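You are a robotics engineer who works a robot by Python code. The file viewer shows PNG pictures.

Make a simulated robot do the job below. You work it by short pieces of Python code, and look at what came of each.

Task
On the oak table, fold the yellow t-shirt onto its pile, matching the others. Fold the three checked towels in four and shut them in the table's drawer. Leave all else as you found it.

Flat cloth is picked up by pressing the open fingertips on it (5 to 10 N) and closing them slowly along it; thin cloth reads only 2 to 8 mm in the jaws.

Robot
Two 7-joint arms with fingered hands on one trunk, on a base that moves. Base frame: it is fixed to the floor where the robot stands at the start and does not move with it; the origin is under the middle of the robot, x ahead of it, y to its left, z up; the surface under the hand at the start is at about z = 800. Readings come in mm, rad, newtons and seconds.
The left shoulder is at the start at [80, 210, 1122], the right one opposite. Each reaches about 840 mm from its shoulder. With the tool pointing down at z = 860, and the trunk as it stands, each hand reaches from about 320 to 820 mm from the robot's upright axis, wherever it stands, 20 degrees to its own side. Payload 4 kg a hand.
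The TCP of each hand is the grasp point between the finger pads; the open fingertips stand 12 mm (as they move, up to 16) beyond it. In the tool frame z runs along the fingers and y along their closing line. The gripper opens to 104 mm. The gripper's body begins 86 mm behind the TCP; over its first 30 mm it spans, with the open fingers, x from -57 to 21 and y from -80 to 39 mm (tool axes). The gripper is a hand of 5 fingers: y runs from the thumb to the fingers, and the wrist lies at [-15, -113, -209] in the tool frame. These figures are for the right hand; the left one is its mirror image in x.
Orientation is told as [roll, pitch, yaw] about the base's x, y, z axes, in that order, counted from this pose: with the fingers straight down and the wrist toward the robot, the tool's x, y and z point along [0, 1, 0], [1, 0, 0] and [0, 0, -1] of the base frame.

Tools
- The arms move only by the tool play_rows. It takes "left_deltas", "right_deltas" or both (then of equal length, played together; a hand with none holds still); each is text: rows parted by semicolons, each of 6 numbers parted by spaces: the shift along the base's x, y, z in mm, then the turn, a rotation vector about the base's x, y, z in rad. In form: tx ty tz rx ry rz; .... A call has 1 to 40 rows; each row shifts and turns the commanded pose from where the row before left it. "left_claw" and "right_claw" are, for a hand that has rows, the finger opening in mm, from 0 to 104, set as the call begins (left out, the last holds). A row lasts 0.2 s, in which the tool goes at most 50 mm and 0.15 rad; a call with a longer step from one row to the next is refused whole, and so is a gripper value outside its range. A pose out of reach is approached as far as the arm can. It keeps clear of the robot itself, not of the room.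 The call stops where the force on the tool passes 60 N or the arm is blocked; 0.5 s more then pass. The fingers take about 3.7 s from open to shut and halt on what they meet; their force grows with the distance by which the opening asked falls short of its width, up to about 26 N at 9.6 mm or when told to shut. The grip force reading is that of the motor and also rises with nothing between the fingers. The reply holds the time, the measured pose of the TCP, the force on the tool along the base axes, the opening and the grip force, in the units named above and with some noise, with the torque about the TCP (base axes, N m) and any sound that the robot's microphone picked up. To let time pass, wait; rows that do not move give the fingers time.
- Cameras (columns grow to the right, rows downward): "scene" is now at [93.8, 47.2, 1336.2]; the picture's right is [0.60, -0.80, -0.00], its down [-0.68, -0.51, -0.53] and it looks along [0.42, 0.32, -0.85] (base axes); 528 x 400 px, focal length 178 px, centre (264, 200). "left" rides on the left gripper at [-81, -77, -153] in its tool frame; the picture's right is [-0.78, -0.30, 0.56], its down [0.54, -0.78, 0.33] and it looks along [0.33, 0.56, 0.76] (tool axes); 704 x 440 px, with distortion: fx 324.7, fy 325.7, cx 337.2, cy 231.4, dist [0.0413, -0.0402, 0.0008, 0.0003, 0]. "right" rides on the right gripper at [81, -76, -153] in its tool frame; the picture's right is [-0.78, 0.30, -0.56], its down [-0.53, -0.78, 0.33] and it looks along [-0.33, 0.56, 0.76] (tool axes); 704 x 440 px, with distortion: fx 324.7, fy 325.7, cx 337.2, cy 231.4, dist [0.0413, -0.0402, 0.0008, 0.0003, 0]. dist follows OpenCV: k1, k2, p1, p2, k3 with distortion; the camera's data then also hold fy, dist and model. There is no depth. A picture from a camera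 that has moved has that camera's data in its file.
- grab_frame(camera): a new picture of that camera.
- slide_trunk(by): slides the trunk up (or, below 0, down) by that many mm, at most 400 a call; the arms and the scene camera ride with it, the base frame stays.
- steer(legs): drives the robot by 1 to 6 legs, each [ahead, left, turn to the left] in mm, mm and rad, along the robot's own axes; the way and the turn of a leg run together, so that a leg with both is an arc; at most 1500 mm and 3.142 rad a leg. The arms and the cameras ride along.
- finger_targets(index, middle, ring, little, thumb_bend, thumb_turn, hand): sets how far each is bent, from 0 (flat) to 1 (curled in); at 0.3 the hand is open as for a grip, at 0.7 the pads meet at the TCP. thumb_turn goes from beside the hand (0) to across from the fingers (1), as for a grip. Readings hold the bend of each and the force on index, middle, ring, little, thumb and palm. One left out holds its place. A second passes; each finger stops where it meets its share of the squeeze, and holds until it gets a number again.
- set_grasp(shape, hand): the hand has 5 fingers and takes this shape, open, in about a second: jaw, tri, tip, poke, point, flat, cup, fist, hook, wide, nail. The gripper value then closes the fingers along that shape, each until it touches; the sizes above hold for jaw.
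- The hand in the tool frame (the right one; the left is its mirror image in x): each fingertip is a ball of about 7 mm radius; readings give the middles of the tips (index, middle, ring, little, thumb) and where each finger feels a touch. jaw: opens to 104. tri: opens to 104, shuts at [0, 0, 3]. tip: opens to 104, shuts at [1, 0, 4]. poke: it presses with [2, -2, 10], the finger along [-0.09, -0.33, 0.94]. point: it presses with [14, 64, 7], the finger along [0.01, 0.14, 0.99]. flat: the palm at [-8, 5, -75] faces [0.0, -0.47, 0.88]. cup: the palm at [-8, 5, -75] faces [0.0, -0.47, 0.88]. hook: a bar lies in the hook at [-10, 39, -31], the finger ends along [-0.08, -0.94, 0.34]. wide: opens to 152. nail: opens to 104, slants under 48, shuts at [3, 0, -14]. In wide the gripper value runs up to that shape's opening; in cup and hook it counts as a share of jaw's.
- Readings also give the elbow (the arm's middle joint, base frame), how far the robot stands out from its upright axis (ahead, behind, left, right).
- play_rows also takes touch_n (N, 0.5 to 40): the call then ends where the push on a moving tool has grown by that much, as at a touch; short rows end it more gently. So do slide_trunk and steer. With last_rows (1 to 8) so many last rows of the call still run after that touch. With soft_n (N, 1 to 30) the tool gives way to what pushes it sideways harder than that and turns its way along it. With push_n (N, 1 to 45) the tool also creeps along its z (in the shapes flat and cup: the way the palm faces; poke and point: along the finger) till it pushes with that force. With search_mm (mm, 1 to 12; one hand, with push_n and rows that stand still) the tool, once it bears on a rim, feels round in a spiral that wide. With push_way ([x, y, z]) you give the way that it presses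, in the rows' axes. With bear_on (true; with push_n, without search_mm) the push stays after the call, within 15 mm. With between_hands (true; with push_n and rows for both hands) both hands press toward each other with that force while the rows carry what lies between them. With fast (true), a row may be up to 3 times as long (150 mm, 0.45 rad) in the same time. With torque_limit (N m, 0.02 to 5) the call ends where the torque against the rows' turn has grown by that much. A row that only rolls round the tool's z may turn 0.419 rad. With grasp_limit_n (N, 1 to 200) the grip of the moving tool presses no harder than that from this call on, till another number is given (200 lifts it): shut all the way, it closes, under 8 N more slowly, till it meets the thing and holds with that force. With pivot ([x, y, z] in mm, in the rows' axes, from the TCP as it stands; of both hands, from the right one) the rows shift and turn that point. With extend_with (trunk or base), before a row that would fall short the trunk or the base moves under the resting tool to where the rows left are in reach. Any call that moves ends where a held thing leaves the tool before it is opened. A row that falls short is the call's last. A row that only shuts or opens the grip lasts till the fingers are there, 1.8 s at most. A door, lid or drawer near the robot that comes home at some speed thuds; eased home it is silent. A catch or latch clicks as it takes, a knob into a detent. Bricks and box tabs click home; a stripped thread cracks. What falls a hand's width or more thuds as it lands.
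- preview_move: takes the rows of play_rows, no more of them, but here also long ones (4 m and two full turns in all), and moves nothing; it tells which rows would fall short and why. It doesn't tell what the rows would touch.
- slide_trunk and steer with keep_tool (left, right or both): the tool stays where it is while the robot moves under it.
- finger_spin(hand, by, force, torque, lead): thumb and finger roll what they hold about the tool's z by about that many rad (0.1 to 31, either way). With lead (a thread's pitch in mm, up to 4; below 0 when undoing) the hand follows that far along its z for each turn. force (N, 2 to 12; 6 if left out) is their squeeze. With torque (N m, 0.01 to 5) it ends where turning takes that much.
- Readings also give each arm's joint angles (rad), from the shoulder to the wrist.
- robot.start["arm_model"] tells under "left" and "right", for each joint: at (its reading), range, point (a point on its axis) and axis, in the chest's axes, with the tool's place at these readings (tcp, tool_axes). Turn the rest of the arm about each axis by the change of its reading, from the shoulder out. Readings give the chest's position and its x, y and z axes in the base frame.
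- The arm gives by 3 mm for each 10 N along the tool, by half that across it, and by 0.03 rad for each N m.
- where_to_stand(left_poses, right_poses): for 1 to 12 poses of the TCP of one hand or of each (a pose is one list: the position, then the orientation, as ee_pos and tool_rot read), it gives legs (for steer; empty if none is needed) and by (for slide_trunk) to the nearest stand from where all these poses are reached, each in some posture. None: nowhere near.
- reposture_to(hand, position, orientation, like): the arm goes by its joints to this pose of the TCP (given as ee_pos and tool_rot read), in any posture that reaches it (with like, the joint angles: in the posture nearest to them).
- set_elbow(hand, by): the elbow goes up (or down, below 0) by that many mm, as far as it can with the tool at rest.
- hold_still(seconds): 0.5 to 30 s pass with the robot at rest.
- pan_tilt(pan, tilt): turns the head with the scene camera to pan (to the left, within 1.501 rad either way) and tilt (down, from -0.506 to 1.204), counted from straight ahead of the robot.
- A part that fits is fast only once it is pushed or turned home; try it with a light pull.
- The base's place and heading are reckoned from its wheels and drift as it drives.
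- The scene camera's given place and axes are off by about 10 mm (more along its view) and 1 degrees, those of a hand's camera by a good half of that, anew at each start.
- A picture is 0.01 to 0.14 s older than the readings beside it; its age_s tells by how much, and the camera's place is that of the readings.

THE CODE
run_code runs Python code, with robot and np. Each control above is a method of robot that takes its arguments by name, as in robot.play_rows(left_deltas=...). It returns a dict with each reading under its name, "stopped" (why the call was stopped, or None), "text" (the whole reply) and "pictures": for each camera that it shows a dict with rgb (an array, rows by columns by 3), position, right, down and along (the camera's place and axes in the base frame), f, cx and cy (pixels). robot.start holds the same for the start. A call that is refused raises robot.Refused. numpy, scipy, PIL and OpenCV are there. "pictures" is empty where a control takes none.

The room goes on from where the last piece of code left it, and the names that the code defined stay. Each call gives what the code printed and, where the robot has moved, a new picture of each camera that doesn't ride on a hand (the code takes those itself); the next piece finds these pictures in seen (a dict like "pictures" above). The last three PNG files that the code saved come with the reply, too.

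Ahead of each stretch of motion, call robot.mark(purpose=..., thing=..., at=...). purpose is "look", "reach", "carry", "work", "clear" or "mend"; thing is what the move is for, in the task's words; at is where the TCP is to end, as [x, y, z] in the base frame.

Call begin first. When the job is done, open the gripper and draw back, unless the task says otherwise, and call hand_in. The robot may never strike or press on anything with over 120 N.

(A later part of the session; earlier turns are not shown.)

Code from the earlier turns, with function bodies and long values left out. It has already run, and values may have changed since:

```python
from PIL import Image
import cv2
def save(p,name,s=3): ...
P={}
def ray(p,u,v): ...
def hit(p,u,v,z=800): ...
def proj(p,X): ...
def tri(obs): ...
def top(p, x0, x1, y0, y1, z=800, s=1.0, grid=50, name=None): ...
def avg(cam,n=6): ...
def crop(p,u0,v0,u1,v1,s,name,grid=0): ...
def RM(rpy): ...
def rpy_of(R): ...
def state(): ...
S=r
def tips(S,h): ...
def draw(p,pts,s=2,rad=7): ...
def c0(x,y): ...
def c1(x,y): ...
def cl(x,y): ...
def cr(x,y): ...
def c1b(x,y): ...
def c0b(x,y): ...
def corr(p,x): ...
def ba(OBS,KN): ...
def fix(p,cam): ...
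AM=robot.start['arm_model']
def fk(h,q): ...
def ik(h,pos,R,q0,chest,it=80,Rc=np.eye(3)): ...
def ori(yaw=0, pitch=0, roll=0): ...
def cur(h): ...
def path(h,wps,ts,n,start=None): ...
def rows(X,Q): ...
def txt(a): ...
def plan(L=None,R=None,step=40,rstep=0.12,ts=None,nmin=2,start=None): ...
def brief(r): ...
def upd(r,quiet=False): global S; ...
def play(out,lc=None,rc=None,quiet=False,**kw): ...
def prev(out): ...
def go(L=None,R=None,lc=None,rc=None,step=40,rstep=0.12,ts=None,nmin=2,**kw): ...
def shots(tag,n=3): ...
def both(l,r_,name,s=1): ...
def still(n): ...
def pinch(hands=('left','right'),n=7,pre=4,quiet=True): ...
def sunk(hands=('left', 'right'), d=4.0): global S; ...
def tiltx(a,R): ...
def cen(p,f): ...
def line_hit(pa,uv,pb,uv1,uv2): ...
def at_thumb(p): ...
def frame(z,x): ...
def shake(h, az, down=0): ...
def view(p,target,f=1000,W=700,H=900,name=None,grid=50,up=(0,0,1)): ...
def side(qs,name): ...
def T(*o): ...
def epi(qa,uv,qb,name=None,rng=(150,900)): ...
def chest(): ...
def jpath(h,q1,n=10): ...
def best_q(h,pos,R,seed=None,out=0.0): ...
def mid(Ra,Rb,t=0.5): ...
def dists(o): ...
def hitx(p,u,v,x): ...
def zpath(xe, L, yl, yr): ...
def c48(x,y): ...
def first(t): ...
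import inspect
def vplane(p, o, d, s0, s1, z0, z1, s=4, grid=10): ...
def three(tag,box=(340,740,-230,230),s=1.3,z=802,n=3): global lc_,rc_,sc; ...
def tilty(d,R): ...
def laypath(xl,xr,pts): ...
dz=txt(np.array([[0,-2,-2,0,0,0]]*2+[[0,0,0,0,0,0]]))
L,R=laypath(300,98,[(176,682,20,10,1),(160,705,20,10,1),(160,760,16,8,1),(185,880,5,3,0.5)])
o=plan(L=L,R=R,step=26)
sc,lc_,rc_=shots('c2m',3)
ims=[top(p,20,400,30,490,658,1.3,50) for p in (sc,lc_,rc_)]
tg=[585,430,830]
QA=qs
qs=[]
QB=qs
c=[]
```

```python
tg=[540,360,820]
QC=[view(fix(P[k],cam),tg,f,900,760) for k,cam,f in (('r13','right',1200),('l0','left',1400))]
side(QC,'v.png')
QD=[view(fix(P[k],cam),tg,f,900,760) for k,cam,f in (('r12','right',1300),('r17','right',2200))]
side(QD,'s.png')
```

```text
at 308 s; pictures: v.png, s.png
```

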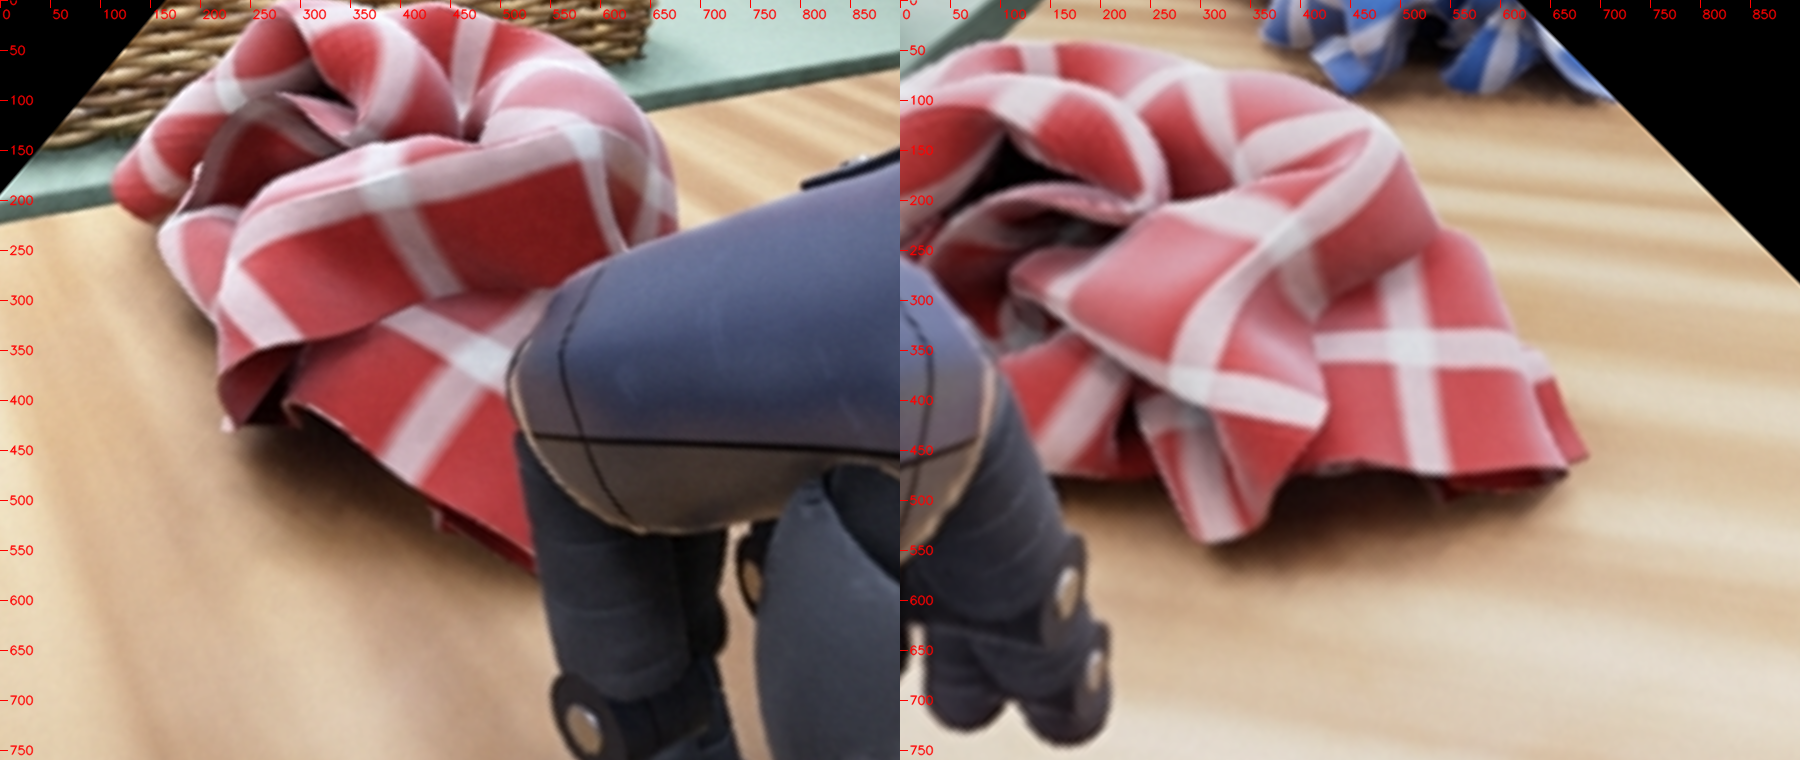

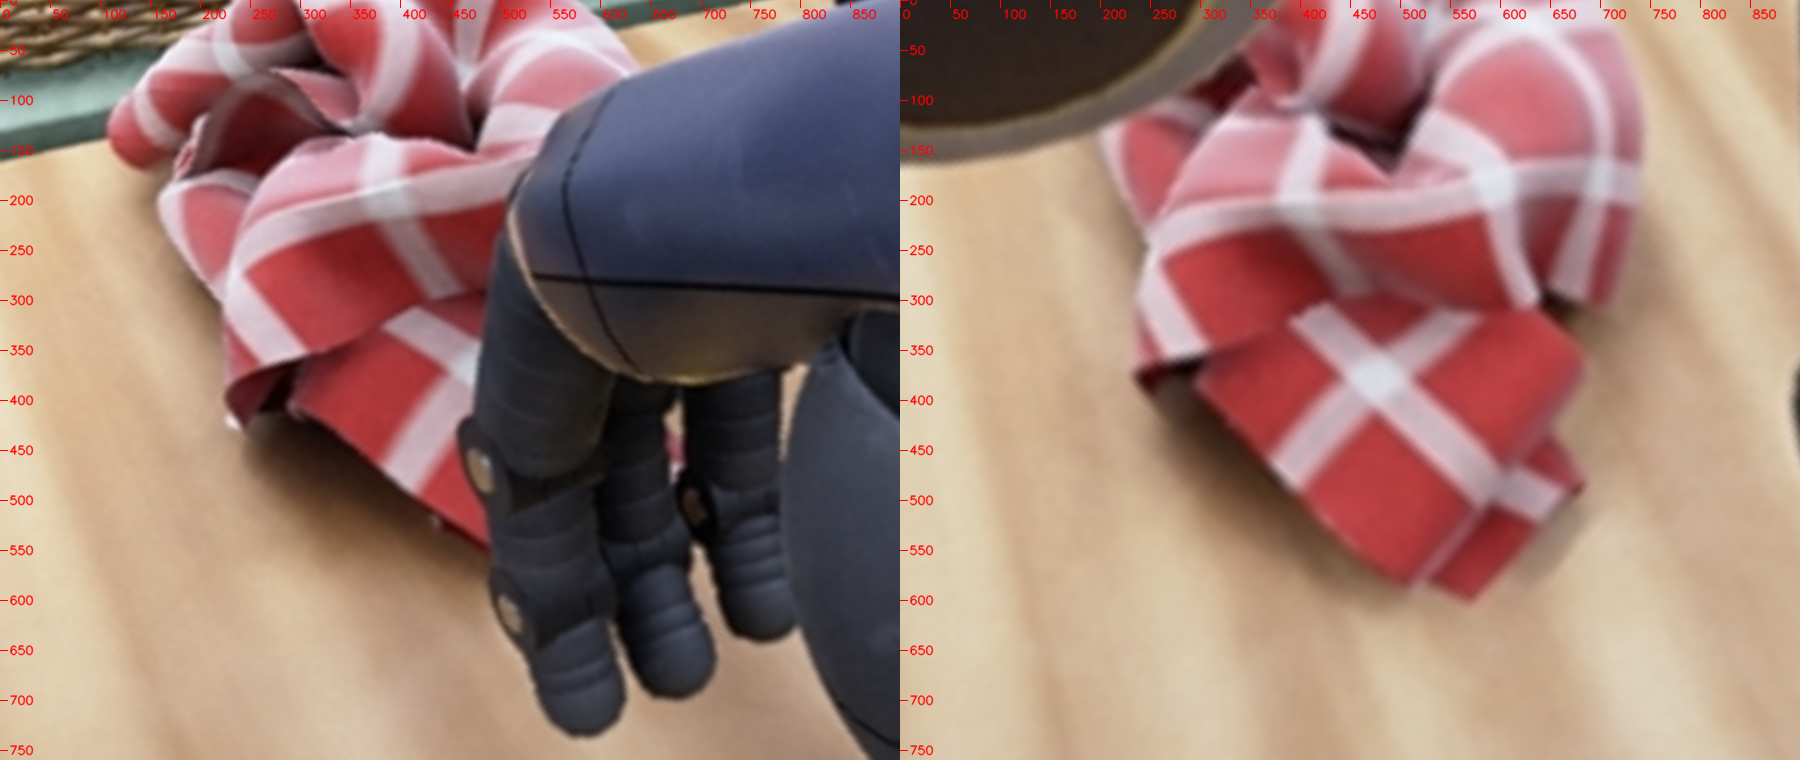

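```python
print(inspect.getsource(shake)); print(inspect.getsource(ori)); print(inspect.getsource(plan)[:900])
print('tip',hit(QD[1],570,601,803).round(),hit(QC[1],688,459,803).round()); T((QD[1],570,601),(QC[1],688,459))
print('stripe on edge',hit(QD[1],652,512,806).round()); print('foldback',hit(QD[1],683,487,808).round())
print('roll near end'); T((QD[1],515,588),(QC[1],667,468)); print('roll stripe'); T((QD[1],590,503),(QC[1],622,350))
print('cross'); T((QD[1],478,378),(QC[1],510,345))
print('A'); T((QC[0],232,275),(QC[1],298,385)); T((QC[0],283,342),(QC[1],425,412))
print(robot.where_to_stand(right_poses=[[565,290,812]+list(rpy_of(ori(40,0)))]))
```

```text
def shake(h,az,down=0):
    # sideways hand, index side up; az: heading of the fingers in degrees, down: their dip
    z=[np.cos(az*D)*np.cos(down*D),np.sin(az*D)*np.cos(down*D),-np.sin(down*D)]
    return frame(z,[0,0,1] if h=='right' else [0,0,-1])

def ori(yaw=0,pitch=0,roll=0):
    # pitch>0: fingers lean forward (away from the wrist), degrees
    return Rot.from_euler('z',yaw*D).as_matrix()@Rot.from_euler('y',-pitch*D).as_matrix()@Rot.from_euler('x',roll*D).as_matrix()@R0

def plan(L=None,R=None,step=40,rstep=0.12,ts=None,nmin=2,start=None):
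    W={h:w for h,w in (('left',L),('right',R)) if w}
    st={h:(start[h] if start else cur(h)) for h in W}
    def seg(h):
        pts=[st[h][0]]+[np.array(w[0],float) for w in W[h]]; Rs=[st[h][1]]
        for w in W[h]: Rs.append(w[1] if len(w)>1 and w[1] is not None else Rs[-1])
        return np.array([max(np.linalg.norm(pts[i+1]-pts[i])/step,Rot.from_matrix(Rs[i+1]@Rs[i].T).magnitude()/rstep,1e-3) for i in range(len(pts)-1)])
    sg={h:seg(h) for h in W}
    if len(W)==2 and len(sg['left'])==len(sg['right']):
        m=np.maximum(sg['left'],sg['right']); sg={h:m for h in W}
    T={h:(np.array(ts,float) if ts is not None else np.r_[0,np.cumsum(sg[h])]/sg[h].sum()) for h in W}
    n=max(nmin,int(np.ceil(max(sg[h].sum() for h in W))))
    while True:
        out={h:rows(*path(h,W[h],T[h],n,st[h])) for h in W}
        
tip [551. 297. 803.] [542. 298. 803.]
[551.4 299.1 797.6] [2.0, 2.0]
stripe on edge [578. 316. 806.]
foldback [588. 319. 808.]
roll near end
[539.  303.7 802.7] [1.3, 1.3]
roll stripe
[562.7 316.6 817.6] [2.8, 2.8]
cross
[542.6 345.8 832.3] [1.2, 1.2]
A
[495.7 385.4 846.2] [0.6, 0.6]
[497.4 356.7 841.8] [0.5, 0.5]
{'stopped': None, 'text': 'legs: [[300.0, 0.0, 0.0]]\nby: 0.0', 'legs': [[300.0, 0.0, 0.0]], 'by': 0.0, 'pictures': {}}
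at 308 s; pictures: scene
```

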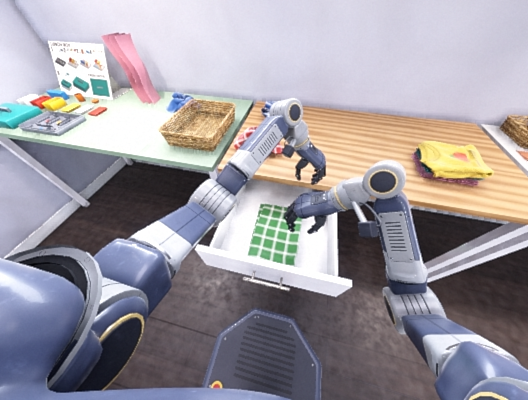

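```python
c,Rc=chest()
for dx,dy in ((165,0),(165,60),(190,0),(165,120)):
  for yaw,pit in ((35,0),(35,10)):
    q=np.array([0.3,0.9,-0.5,1.0,0.5,-1.3,0.])
    q,e,er,pt=ik('right',[565,305,812],ori(yaw,pit),q,c+[dx,dy,0],it=200,Rc=Rc); print(dx,dy,yaw,pit,q.round(2),round(e,1),round(er,3),pt[3].round())
print(np.array(AM['right']['range']).T)
# the column, as the left hand camera saw it earlier
p=fix(P['lc2e'],'left'); crop(p,520,0,704,200,4,'l.png',20)
for z in (150,200,250,300): print(z,(hit(p,668,68,z)-[78.9,-202.9,0]).round(),(hit(p,545,78,z)-[78.9,-202.9,0]).round())
```

```text
165 0 35 0 [-0.3   1.24 -0.57  0.42  0.61 -0.96 -0.11] 0.2 0.0 [225.  70. 995.]
165 0 35 10 [-0.21  1.07 -0.59  0.71  0.55 -0.86 -0.05] 0.0 0.0 [208.  39. 949.]
165 60 35 0 [-0.14  1.14 -0.57  0.64  0.62 -1.05 -0.16] 0.2 0.001 [221.  86. 968.]
165 60 35 10 [-0.06  0.99 -0.57  0.86  0.59 -0.93 -0.15] 0.1 0.0 [198.  63. 930.]
190 0 35 0 [-0.25  1.14 -0.61  0.65  0.56 -1.04 -0.02] 0.0 0.0 [242.  53. 968.]
190 0 35 10 [-0.17  0.99 -0.62  0.87  0.49 -0.92  0.02] 0.0 0.0 [221.  28. 930.]
165 120 35 0 [-0.01  1.08 -0.56  0.76  0.65 -1.12 -0.25] 0.0 0.0 [213. 110. 952.]
165 120 35 10 [ 0.06  0.94 -0.55  0.95  0.65 -0.99 -0.28] 0.0 0.0 [186.  93. 917.]
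[[-1.867 -1.152 -2.566  0.035 -2.862 -2.007 -3.002]
 [ 1.867  2.164  2.566  2.566  2.862  2.007  3.002]]
150 [-121. -145.  150.] [  72. -298.  150.]
200 [ -92. -114.  200.] [  89. -258.  200.]
250 [-63. -83. 250.] [ 106. -218.  250.]
300 [-35. -52. 300.] [ 123. -178.  300.]
at 308 s; pictures: l.png
```

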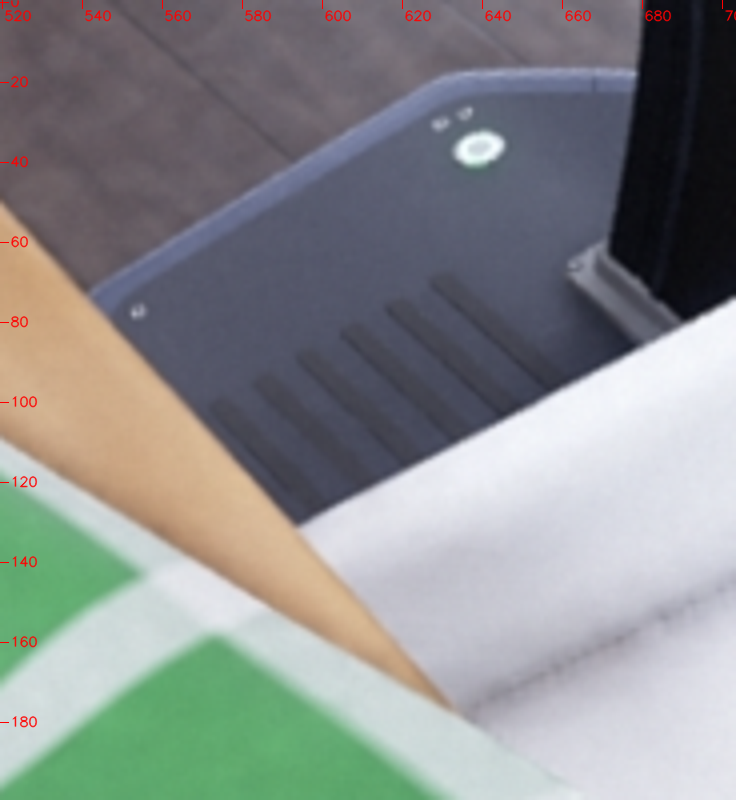

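```python
robot.mark(purpose='reach',thing='red checked towel',at=[560,290,870])
r=upd(robot.steer(legs=[[195,0,0.007]]))
b=np.array(S['base'] if 'base' in S else [0,0,0]); print([k for k in S if 'base' in k])
Lp=[([500,330,985],ori(-80,15)),([470,500,1030],shake('left',-40,30))]
Rp=[([380,215,905],ori(65,3)),([545,275,880],ori(35,8))]
o=plan(L=Lp,R=Rp,step=40); pv=prev(o); print(dists(o).round())
c,Rc=chest()
for h,W in (('left',Lp),('right',Rp)):
    q=np.array(S[h+'_joint angles']); print(h,q)
    for p,Rm in W:
        q,e,er,pt=ik(h,p,Rm,q,c,Rc=Rc); print(h,q.round(2),round(e,1),pt[3].round(),pt[5].round())
```

```text
t=310.1 stopped=None
 l: p=[499.4, 188.4, 880.4] rot=[0.042, 0.089, -1.566] F=[-0.8, 0.0, 0.5] w=35.6 g=0.1 ff=[0.1, 0.1, 0.0, 0.1, 0.0, 0.1] elb=[262.0, 416.0, 978.0]
 r: p=[297.6, 186.6, 880.1] rot=[0.045, -0.054, 1.581] F=[0.0, 0.2, 0.8] w=30.2 g=0.2 ff=[0.0, 0.0, 0.0, 0.0, 0.0, 0.1] elb=[157.0, -71.0, 869.0]
 base=[-89.2, 208.8, -0.004] chest=[-86.0, 211.0, 1108.9]
[]
preview 26 rows: every row is in reach
left fingertips at the last pose, as now bent (base frame): [[491.0, 514.0, 1033.0], [483.0, 520.0, 1018.0], [476.0, 528.0, 1006.0], [463.0, 541.0, 998.0], [456.0, 479.0, 1028.0]]
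right fingertips at the last pose, as now bent (base frame): [[561.0, 294.0, 879.0], [571.0, 280.0, 879.0], [581.0, 266.0, 882.0], [590.0, 255.0, 895.0], [526.0, 262.0, 872.0]]
[197. 189. 181. 178. 181. 185. 186. 189. 193. 198. 204. 210. 217. 224. 231. 239. 246. 252. 259. 264. 270. 274. 277. 279. 280. 281.]
left [-0.052  1.178 -0.524  0.859  0.986 -1.616 -1.012]
left [ 0.3   1.17 -0.3   1.04  1.25 -1.79 -0.99] 0.1 [248. 505. 975.] [ 486.  494. 1158.]
left [ 0.35  0.6   0.08  2.02  0.34 -1.51  1.01] 0.1 [138. 472. 851.] [ 252.  534. 1122.]
right [ 0.337  0.698 -0.682  1.819  1.178 -1.829 -0.635]
right [ 0.17  0.81 -0.6   1.71  0.87 -1.68 -0.31] 0.0 [192. -46. 889.] [ 341.   96. 1108.]
right [-0.11  0.99 -0.53  1.14  0.46 -1.22  0.03] 0.1 [232.  16. 928.] [ 438.  182. 1072.]
at 310 s; pictures: scene
```

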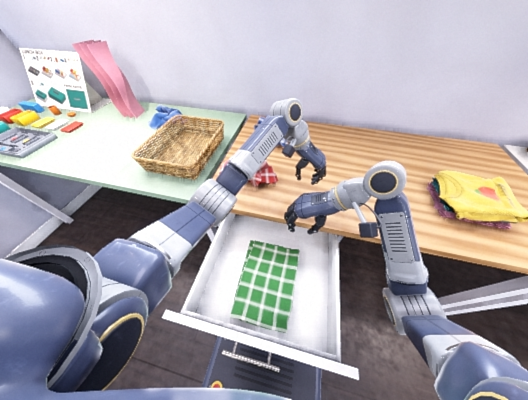

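```python
Rh=mid(cur('left')[1],shake('left',-45,20),0.45)
Lp=[([505,340,975],mid(cur('left')[1],Rh)),([510,480,1030],Rh)]
Rp=[([385,212,905],ori(65,3)),([538,268,885],ori(35,8))]
o=plan(L=Lp,R=Rp,step=40); pv=prev(o); print(dists(o).round())
if 'every row is in reach' in pv['text']:
    play(o,42,36)
    sc,lc_,rc_=shots('r1',4); both(lc_,rc_,'both.png')
    tg=[555,320,810]
    QA=[view(rc_,tg,1100,800,700),view(lc_,tg,1500,800,700)]; side(QA,'v.png')
    top(rc_,480,660,220,420,803,4,20,'top.png')
```

```text
preview 11 rows: every row is in reach
left fingertips at the last pose, as now bent (base frame): [[526.0, 462.0, 1038.0], [536.0, 474.0, 1031.0], [547.0, 486.0, 1027.0], [557.0, 503.0, 1031.0], [491.0, 490.0, 1018.0]]
right fingertips at the last pose, as now bent (base frame): [[554.0, 287.0, 884.0], [564.0, 273.0, 884.0], [574.0, 259.0, 887.0], [583.0, 248.0, 900.0], [519.0, 255.0, 877.0]]
[198. 191. 185. 184. 186. 193. 203. 217. 235. 251. 258.]
t=313.3 stopped=None
 l: p=[510.7, 480.3, 1029.9] rot=[-0.475, -0.375, -0.544] F=[-1.0, -1.0, -0.5] w=42.1 g=0.1 ff=[0.1, 0.1, 0.0, 0.0, 0.0, 0.1] elb=[217.0, 554.0, 960.0]
 r: p=[538.0, 268.9, 884.2] rot=[0.002, -0.14, 0.614] F=[-1.7, -0.2, 0.2] w=33.0 g=0.1 ff=[0.0, 0.0, 0.0, 0.1, 0.0, 0.0] elb=[232.0, -1.0, 931.0]
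 base=[-89.2, 208.8, -0.004] chest=[-85.4, 212.5, 1109.2]
at 313 s; pictures: scene, both.png, v.png, top.png
```

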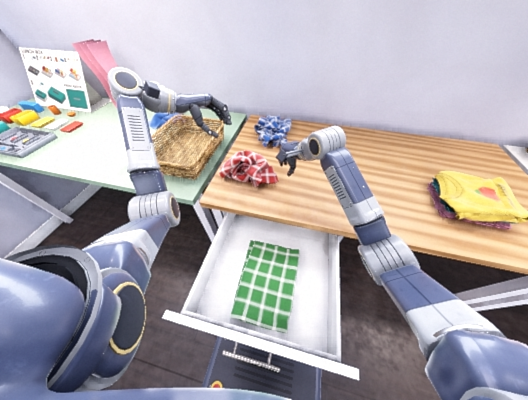

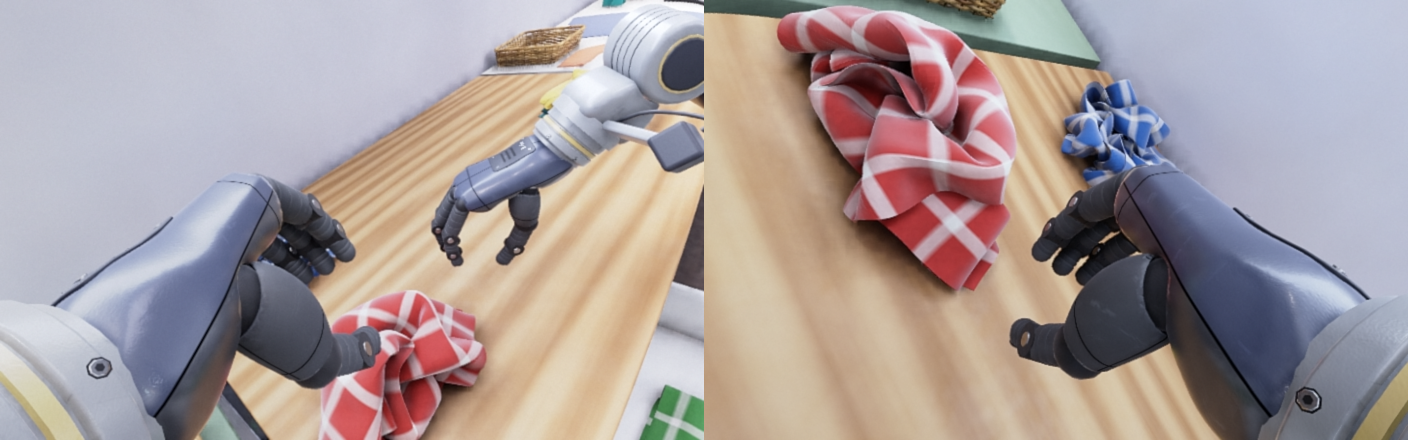

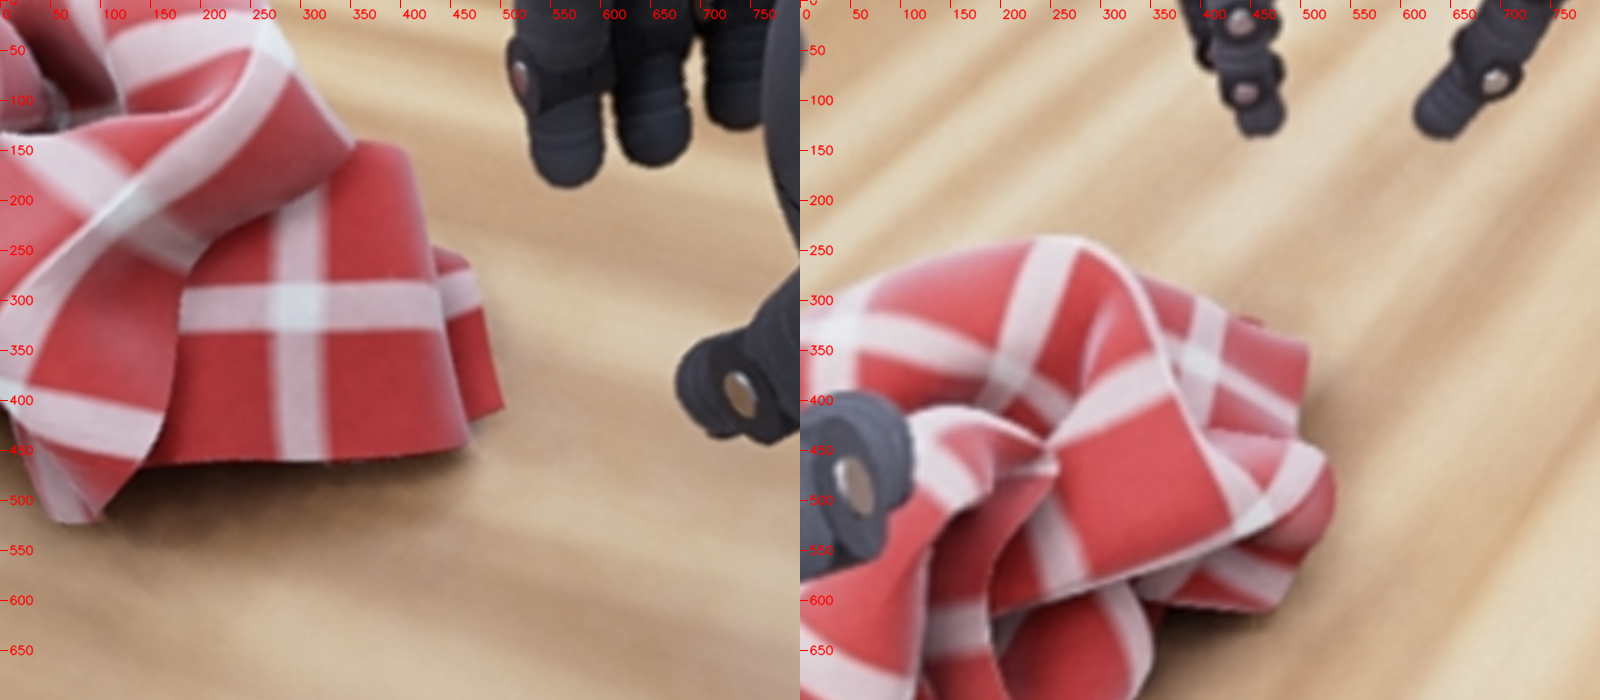

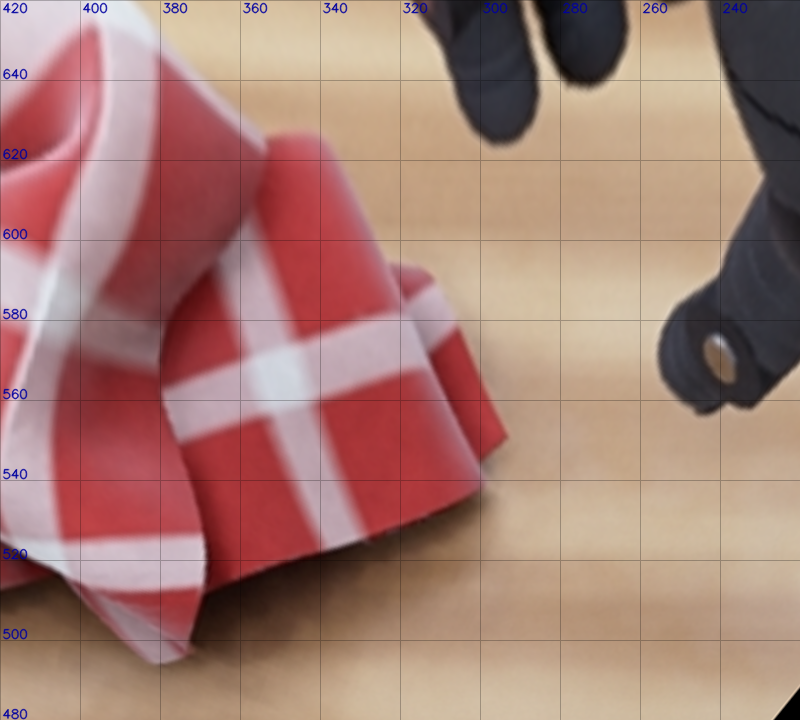

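```python
robot.mark(purpose='reach',thing='red checked towel',at=[570,303,813])
o=plan(R=[([565,294,848],ori(16,3)),([570,303,820],ori(13,2))],step=22); pv=prev(o)
if 'every row is in reach' in pv['text']:
    play(o,None,18)
    r=upd(robot.play_rows(right_deltas=still(5),push_n=6))
    robot.mark(purpose='work',thing='red checked towel',at=[578,268,813])
    r=upd(robot.play_rows(right_deltas=txt(np.tile([8/6,-36/6,0,0,0,0],(6,1))),push_n=6))
    sc,lc_,rc_=shots('r2',4); both(lc_,rc_,'both.png')
    im=top(rc_,480,660,220,420,803,4,20)
    for t in tips(S,'right'): cv2.circle(im,(int((420-t[1])*4),int((660-t[0])*4)),28,(0,0,255),1)
    Image.fromarray(im).save('top.png')
```

```text
preview 5 rows: every row is in reach
right fingertips at the last pose, as now bent (base frame): [[593.0, 314.0, 817.0], [597.0, 297.0, 817.0], [601.0, 281.0, 820.0], [605.0, 268.0, 834.0], [545.0, 297.0, 816.0]]
t=315.2 stopped=None
 l: p=[510.4, 479.9, 1029.9] rot=[-0.475, -0.374, -0.543] F=[-0.8, -1.0, 0.0] w=42.1 g=0.1 ff=[0.0, 0.0, 0.0, 0.1, 0.0, 0.0] elb=[217.0, 553.0, 960.0]
 r: p=[570.1, 303.0, 820.0] rot=[0.0, -0.031, 0.223] F=[0.0, 0.4, 1.8] w=18.2 g=0.0 ff=[0.1, 0.1, 0.1, 0.0, 0.0, 0.0] elb=[243.0, 57.0, 956.0]
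 base=[-89.2, 208.8, -0.004] chest=[-85.3, 212.8, 1108.8]
t=316.7 stopped=None
 l: p=[510.0, 479.7, 1030.1] rot=[-0.475, -0.375, -0.545] F=[-0.8, -1.0, -0.1] w=42.1 g=0.1 ff=[0.1, 0.0, 0.0, 0.0, 0.1, 0.0] elb=[217.0, 553.0, 960.0]
 r: p=[570.4, 302.6, 812.6] rot=[0.0, -0.031, 0.223] F=[-1.1, 0.2, 4.2] w=18.3 g=0.0 ff=[0.0, 0.1, 0.1, 0.0, 0.0, 0.1] elb=[242.0, 57.0, 954.0]
 base=[-89.2, 208.8, -0.004] chest=[-85.9, 212.7, 1108.9]
t=318.4 stopped=None
 l: p=[510.0, 479.8, 1030.0] rot=[-0.475, -0.375, -0.545] F=[-0.7, -1.0, -0.2] w=42.1 g=0.0 ff=[0.0, 0.1, 0.0, 0.0, 0.1, 0.0] elb=[217.0, 553.0, 960.0]
 r: p=[578.9, 268.3, 812.5] rot=[0.003, -0.035, 0.223] F=[-1.2, 2.9, 5.6] w=18.8 g=0.0 ff=[0.0, 0.0, 0.0, 0.1, 0.0, 0.1] elb=[240.0, 37.0, 945.0]
 base=[-89.2, 208.8, -0.004] chest=[-86.2, 212.8, 1108.9]
at 319 s; pictures: scene, both.png, top.png
```

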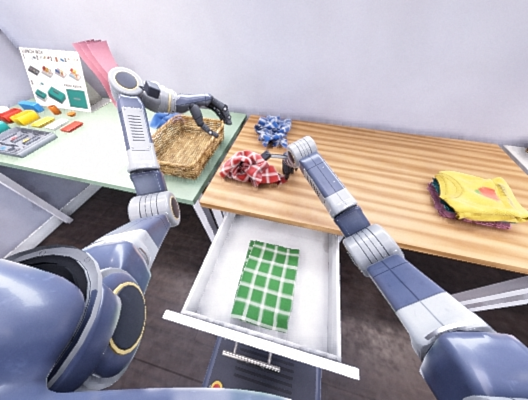

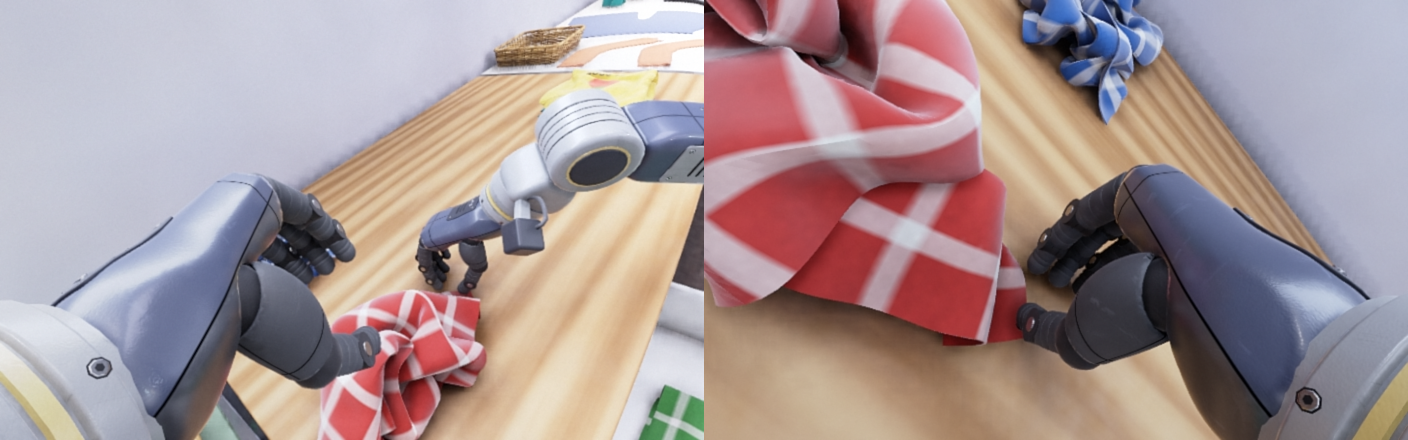

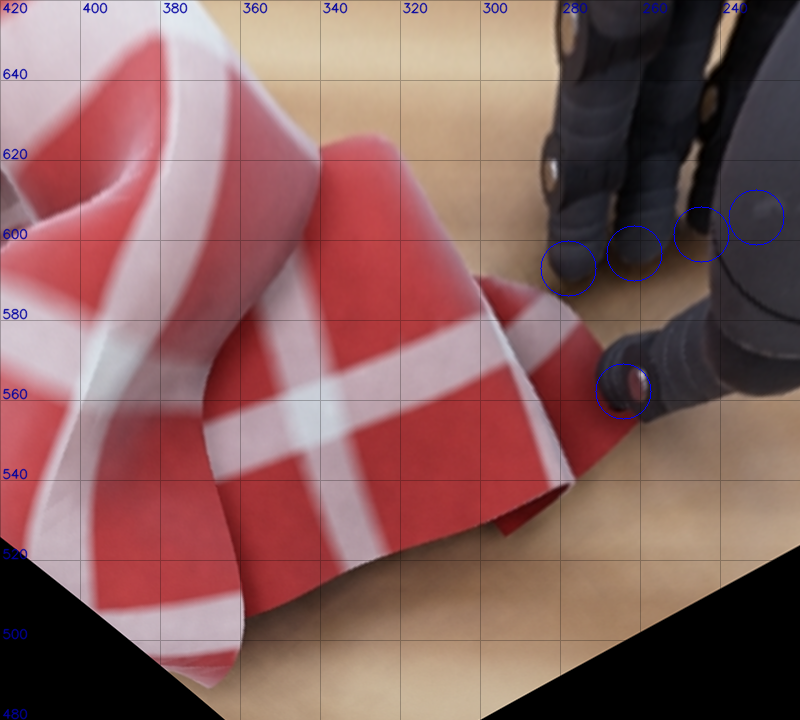

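```python
sunk(('right',),3)
robot.mark(purpose='reach',thing='red checked towel',at=[567,276,813])
o=plan(R=[([578,269,826],ori(15,2)),([567,276,827],ori(22,2)),([567,276,818],ori(22,2))],step=12)
play(o,None,24)
r=upd(robot.play_rows(right_deltas=still(5),push_n=8))
sc0,lc0,rc0=shots('r3',2)
im=top(rc0,480,660,220,420,803,4,20)
for t in tips(S,'right'): cv2.circle(im,(int((420-t[1])*4),int((660-t[0])*4)),28,(0,0,255),1)
Image.fromarray(im).save('top.png')
```

```text
t=319.8 stopped=None
 l: p=[510.4, 479.9, 1029.9] rot=[-0.475, -0.374, -0.543] F=[-0.3, -1.1, -0.2] w=42.1 g=0.0 ff=[0.0, 0.0, 0.0, 0.0, 0.1, 0.0] elb=[217.0, 553.0, 960.0]
 r: p=[566.4, 273.5, 816.5] rot=[-0.009, -0.033, 0.386] F=[1.1, 0.8, 1.6] w=24.1 g=0.1 ff=[0.0, 0.1, 0.1, 0.0, 0.0, 0.0] elb=[237.0, 28.0, 939.0]
 base=[-89.2, 208.8, -0.004] chest=[-85.3, 212.6, 1108.8]
t=321.1 stopped=None
 l: p=[509.8, 479.7, 1030.1] rot=[-0.475, -0.375, -0.545] F=[-0.3, -1.2, -0.3] w=42.1 g=0.1 ff=[0.0, 0.1, 0.0, 0.0, 0.1, 0.0] elb=[217.0, 553.0, 960.0]
 r: p=[566.6, 274.2, 812.6] rot=[-0.007, -0.035, 0.386] F=[-2.2, 1.5, 6.1] w=24.5 g=0.1 ff=[0.0, 0.0, 0.1, 0.2, 0.0, 0.0] elb=[236.0, 29.0, 938.0]
 base=[-89.2, 208.8, -0.004] chest=[-86.4, 212.5, 1108.9]
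at 321 s; pictures: scene, top.png
```

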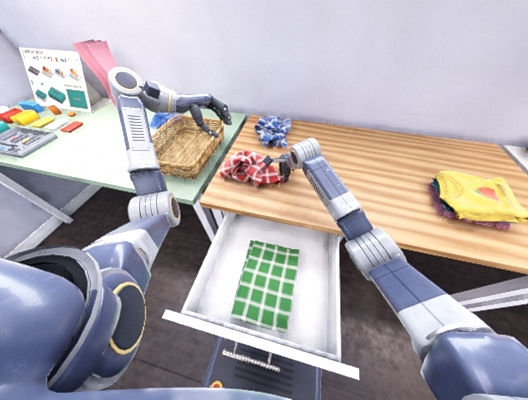

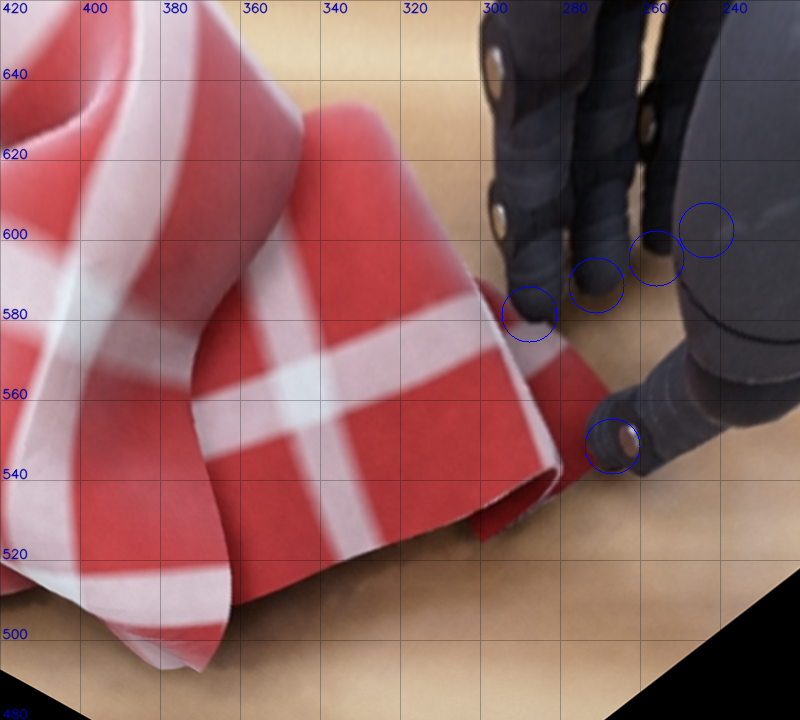

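```python
robot.mark(purpose='work',thing='red checked towel',at=[555,255,900])
r=upd(robot.play_rows(right_deltas=still(2),right_claw=0,push_n=8)); sunk(('right',))
o=plan(R=[([565,268,835],ori(22,4)),([556,250,905],ori(22,12))],step=20)
play(o)
sc,lc_,rc_=shots('r4',3); both(lc_,rc_,'both.png')
side([view(rc_,S['right_ee_pos'],900,700,700),view(lc_,np.array(S['right_ee_pos'])-[0,0,30],1500,700,700)],'v.png')
```

```text
t=323.3 stopped=None
 l: p=[510.0, 479.8, 1030.2] rot=[-0.475, -0.375, -0.545] F=[-0.4, -1.1, -0.2] w=42.1 g=0.1 ff=[0.0, 0.0, 0.1, 0.0, 0.0, 0.1] elb=[217.0, 553.0, 960.0]
 r: p=[566.9, 274.3, 811.7] rot=[-0.009, -0.038, 0.386] F=[-1.3, 0.1, 6.1] w=0.0 g=25.9 ff=[0.1, 0.1, 0.0, 0.0, 0.1, 0.0] elb=[235.0, 29.0, 937.0]
 base=[-89.2, 208.8, -0.004] chest=[-86.1, 212.5, 1108.8]
t=324.9 stopped=None
 l: p=[510.4, 479.8, 1029.9] rot=[-0.475, -0.373, -0.543] F=[0.0, -1.1, -0.6] w=42.1 g=0.1 ff=[0.0, 0.0, 0.0, 0.0, 0.1, 0.0] elb=[217.0, 553.0, 960.0]
 r: p=[554.9, 249.5, 905.4] rot=[0.005, -0.202, 0.384] F=[-0.5, 1.0, -1.7] w=0.0 g=2.9 ff=[0.0, 0.0, 0.0, 0.1, 0.0, 0.0] elb=[231.0, 1.0, 929.0]
 base=[-89.2, 208.8, -0.004] chest=[-85.4, 212.5, 1108.8]
at 325 s; pictures: scene, both.png, v.png
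```

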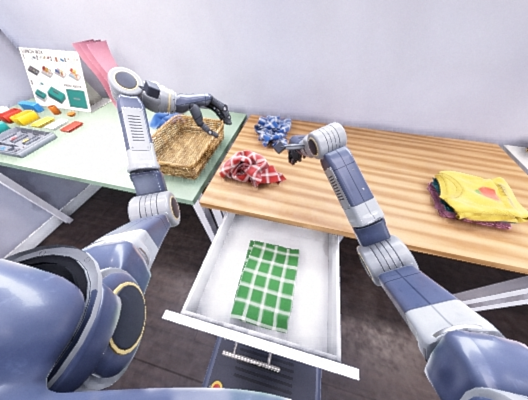

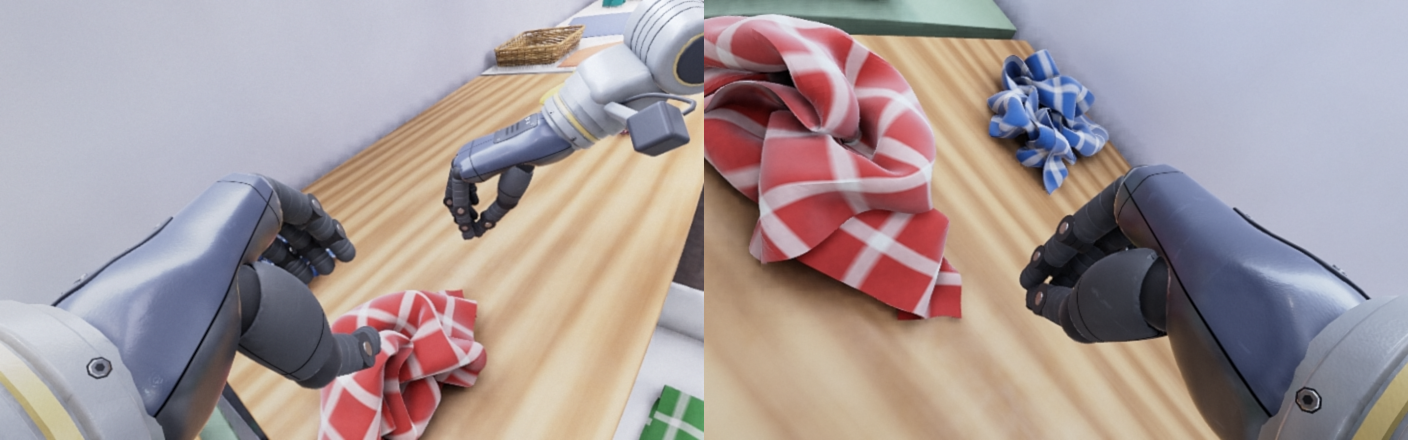

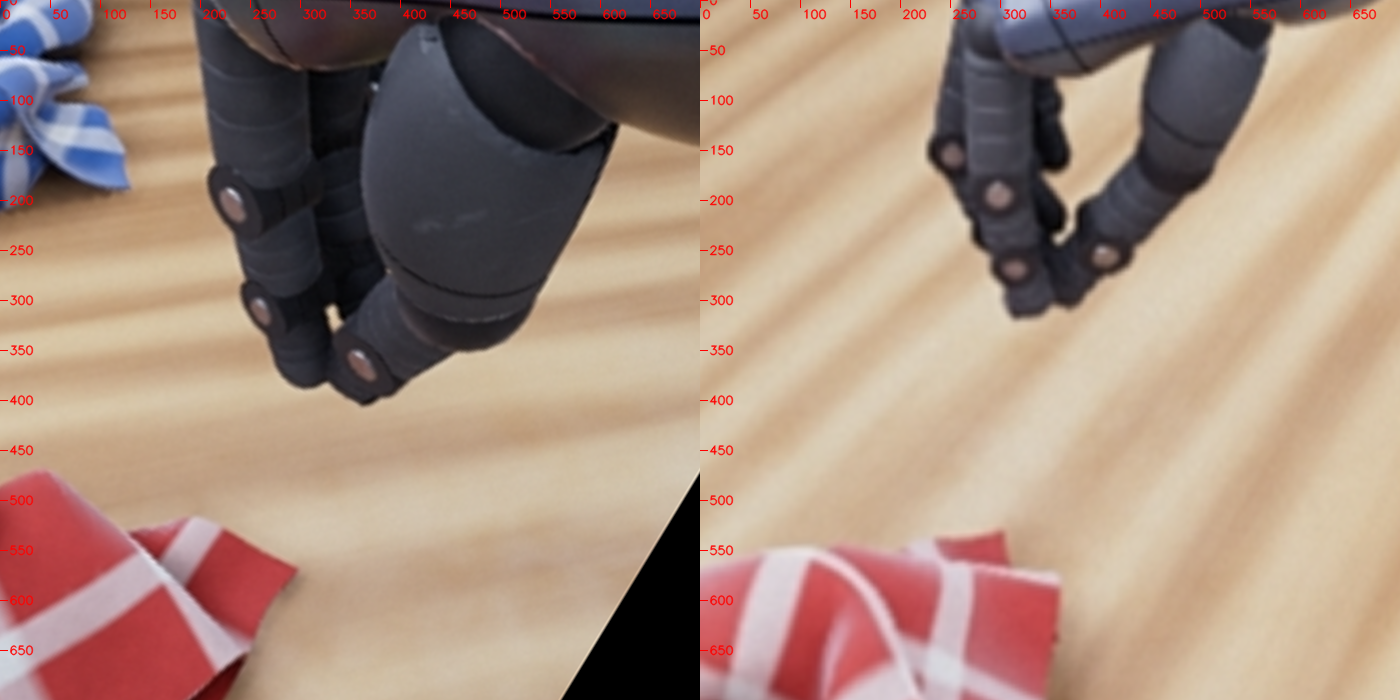

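```python
top(rc_,490,630,230,370,802,6,10,'top.png')
QA=[view(rc_,[560,285,805],2200,800,700),view(lc_,[560,285,805],3400,800,700)]; side(QA,'v.png')
```

```text
at 325 s; pictures: top.png, v.png
```

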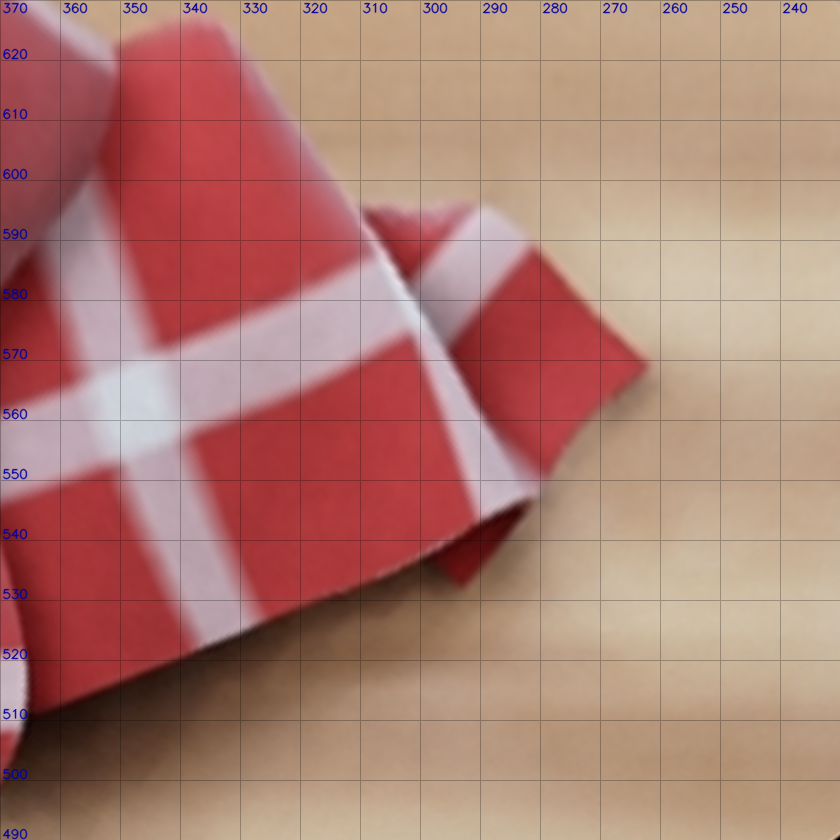

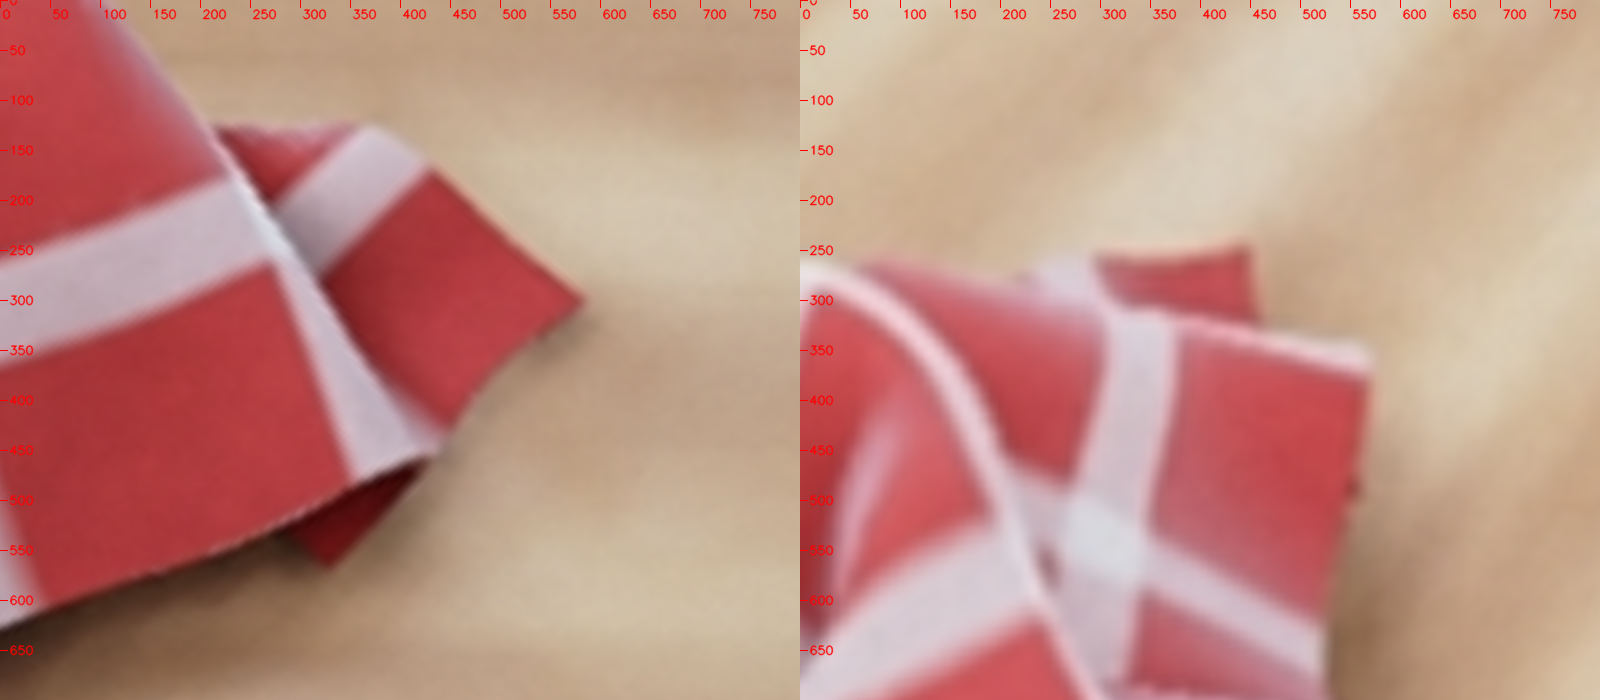

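```python
robot.mark(purpose='mend',thing='red checked towel',at=[574,286,813])
o=plan(R=[([571,279,850],ori(22,4)),([574,285,819],ori(22,1))],step=24)
play(o,None,27,quiet=True)
r=upd(robot.play_rows(right_deltas=still(6),push_n=9))
sc0,lc0,rc0=shots('r5',2)
im=top(rc0,490,630,230,370,802,5,10)
for t in tips(S,'right'): cv2.circle(im,(int((370-t[1])*5),int((630-t[0])*5)),35,(0,0,255),1)
Image.fromarray(im).save('top.png')
```

```text
t=328.0 stopped=None
 l: p=[509.9, 479.6, 1030.1] rot=[-0.475, -0.375, -0.545] F=[0.1, -1.0, -0.5] w=42.1 g=0.0 ff=[0.0, 0.0, 0.0, 0.0, 0.0, 0.0] elb=[217.0, 553.0, 960.0]
 r: p=[574.1, 285.7, 811.5] rot=[0.002, -0.021, 0.386] F=[-2.3, -0.4, 7.1] w=26.6 g=1.6 ff=[0.0, 0.1, 0.1, 0.0, 0.0, 0.0] elb=[240.0, 44.0, 948.0]
 base=[-89.2, 208.8, -0.004] chest=[-86.6, 212.4, 1108.9]
at 328 s; pictures: scene, top.png
```

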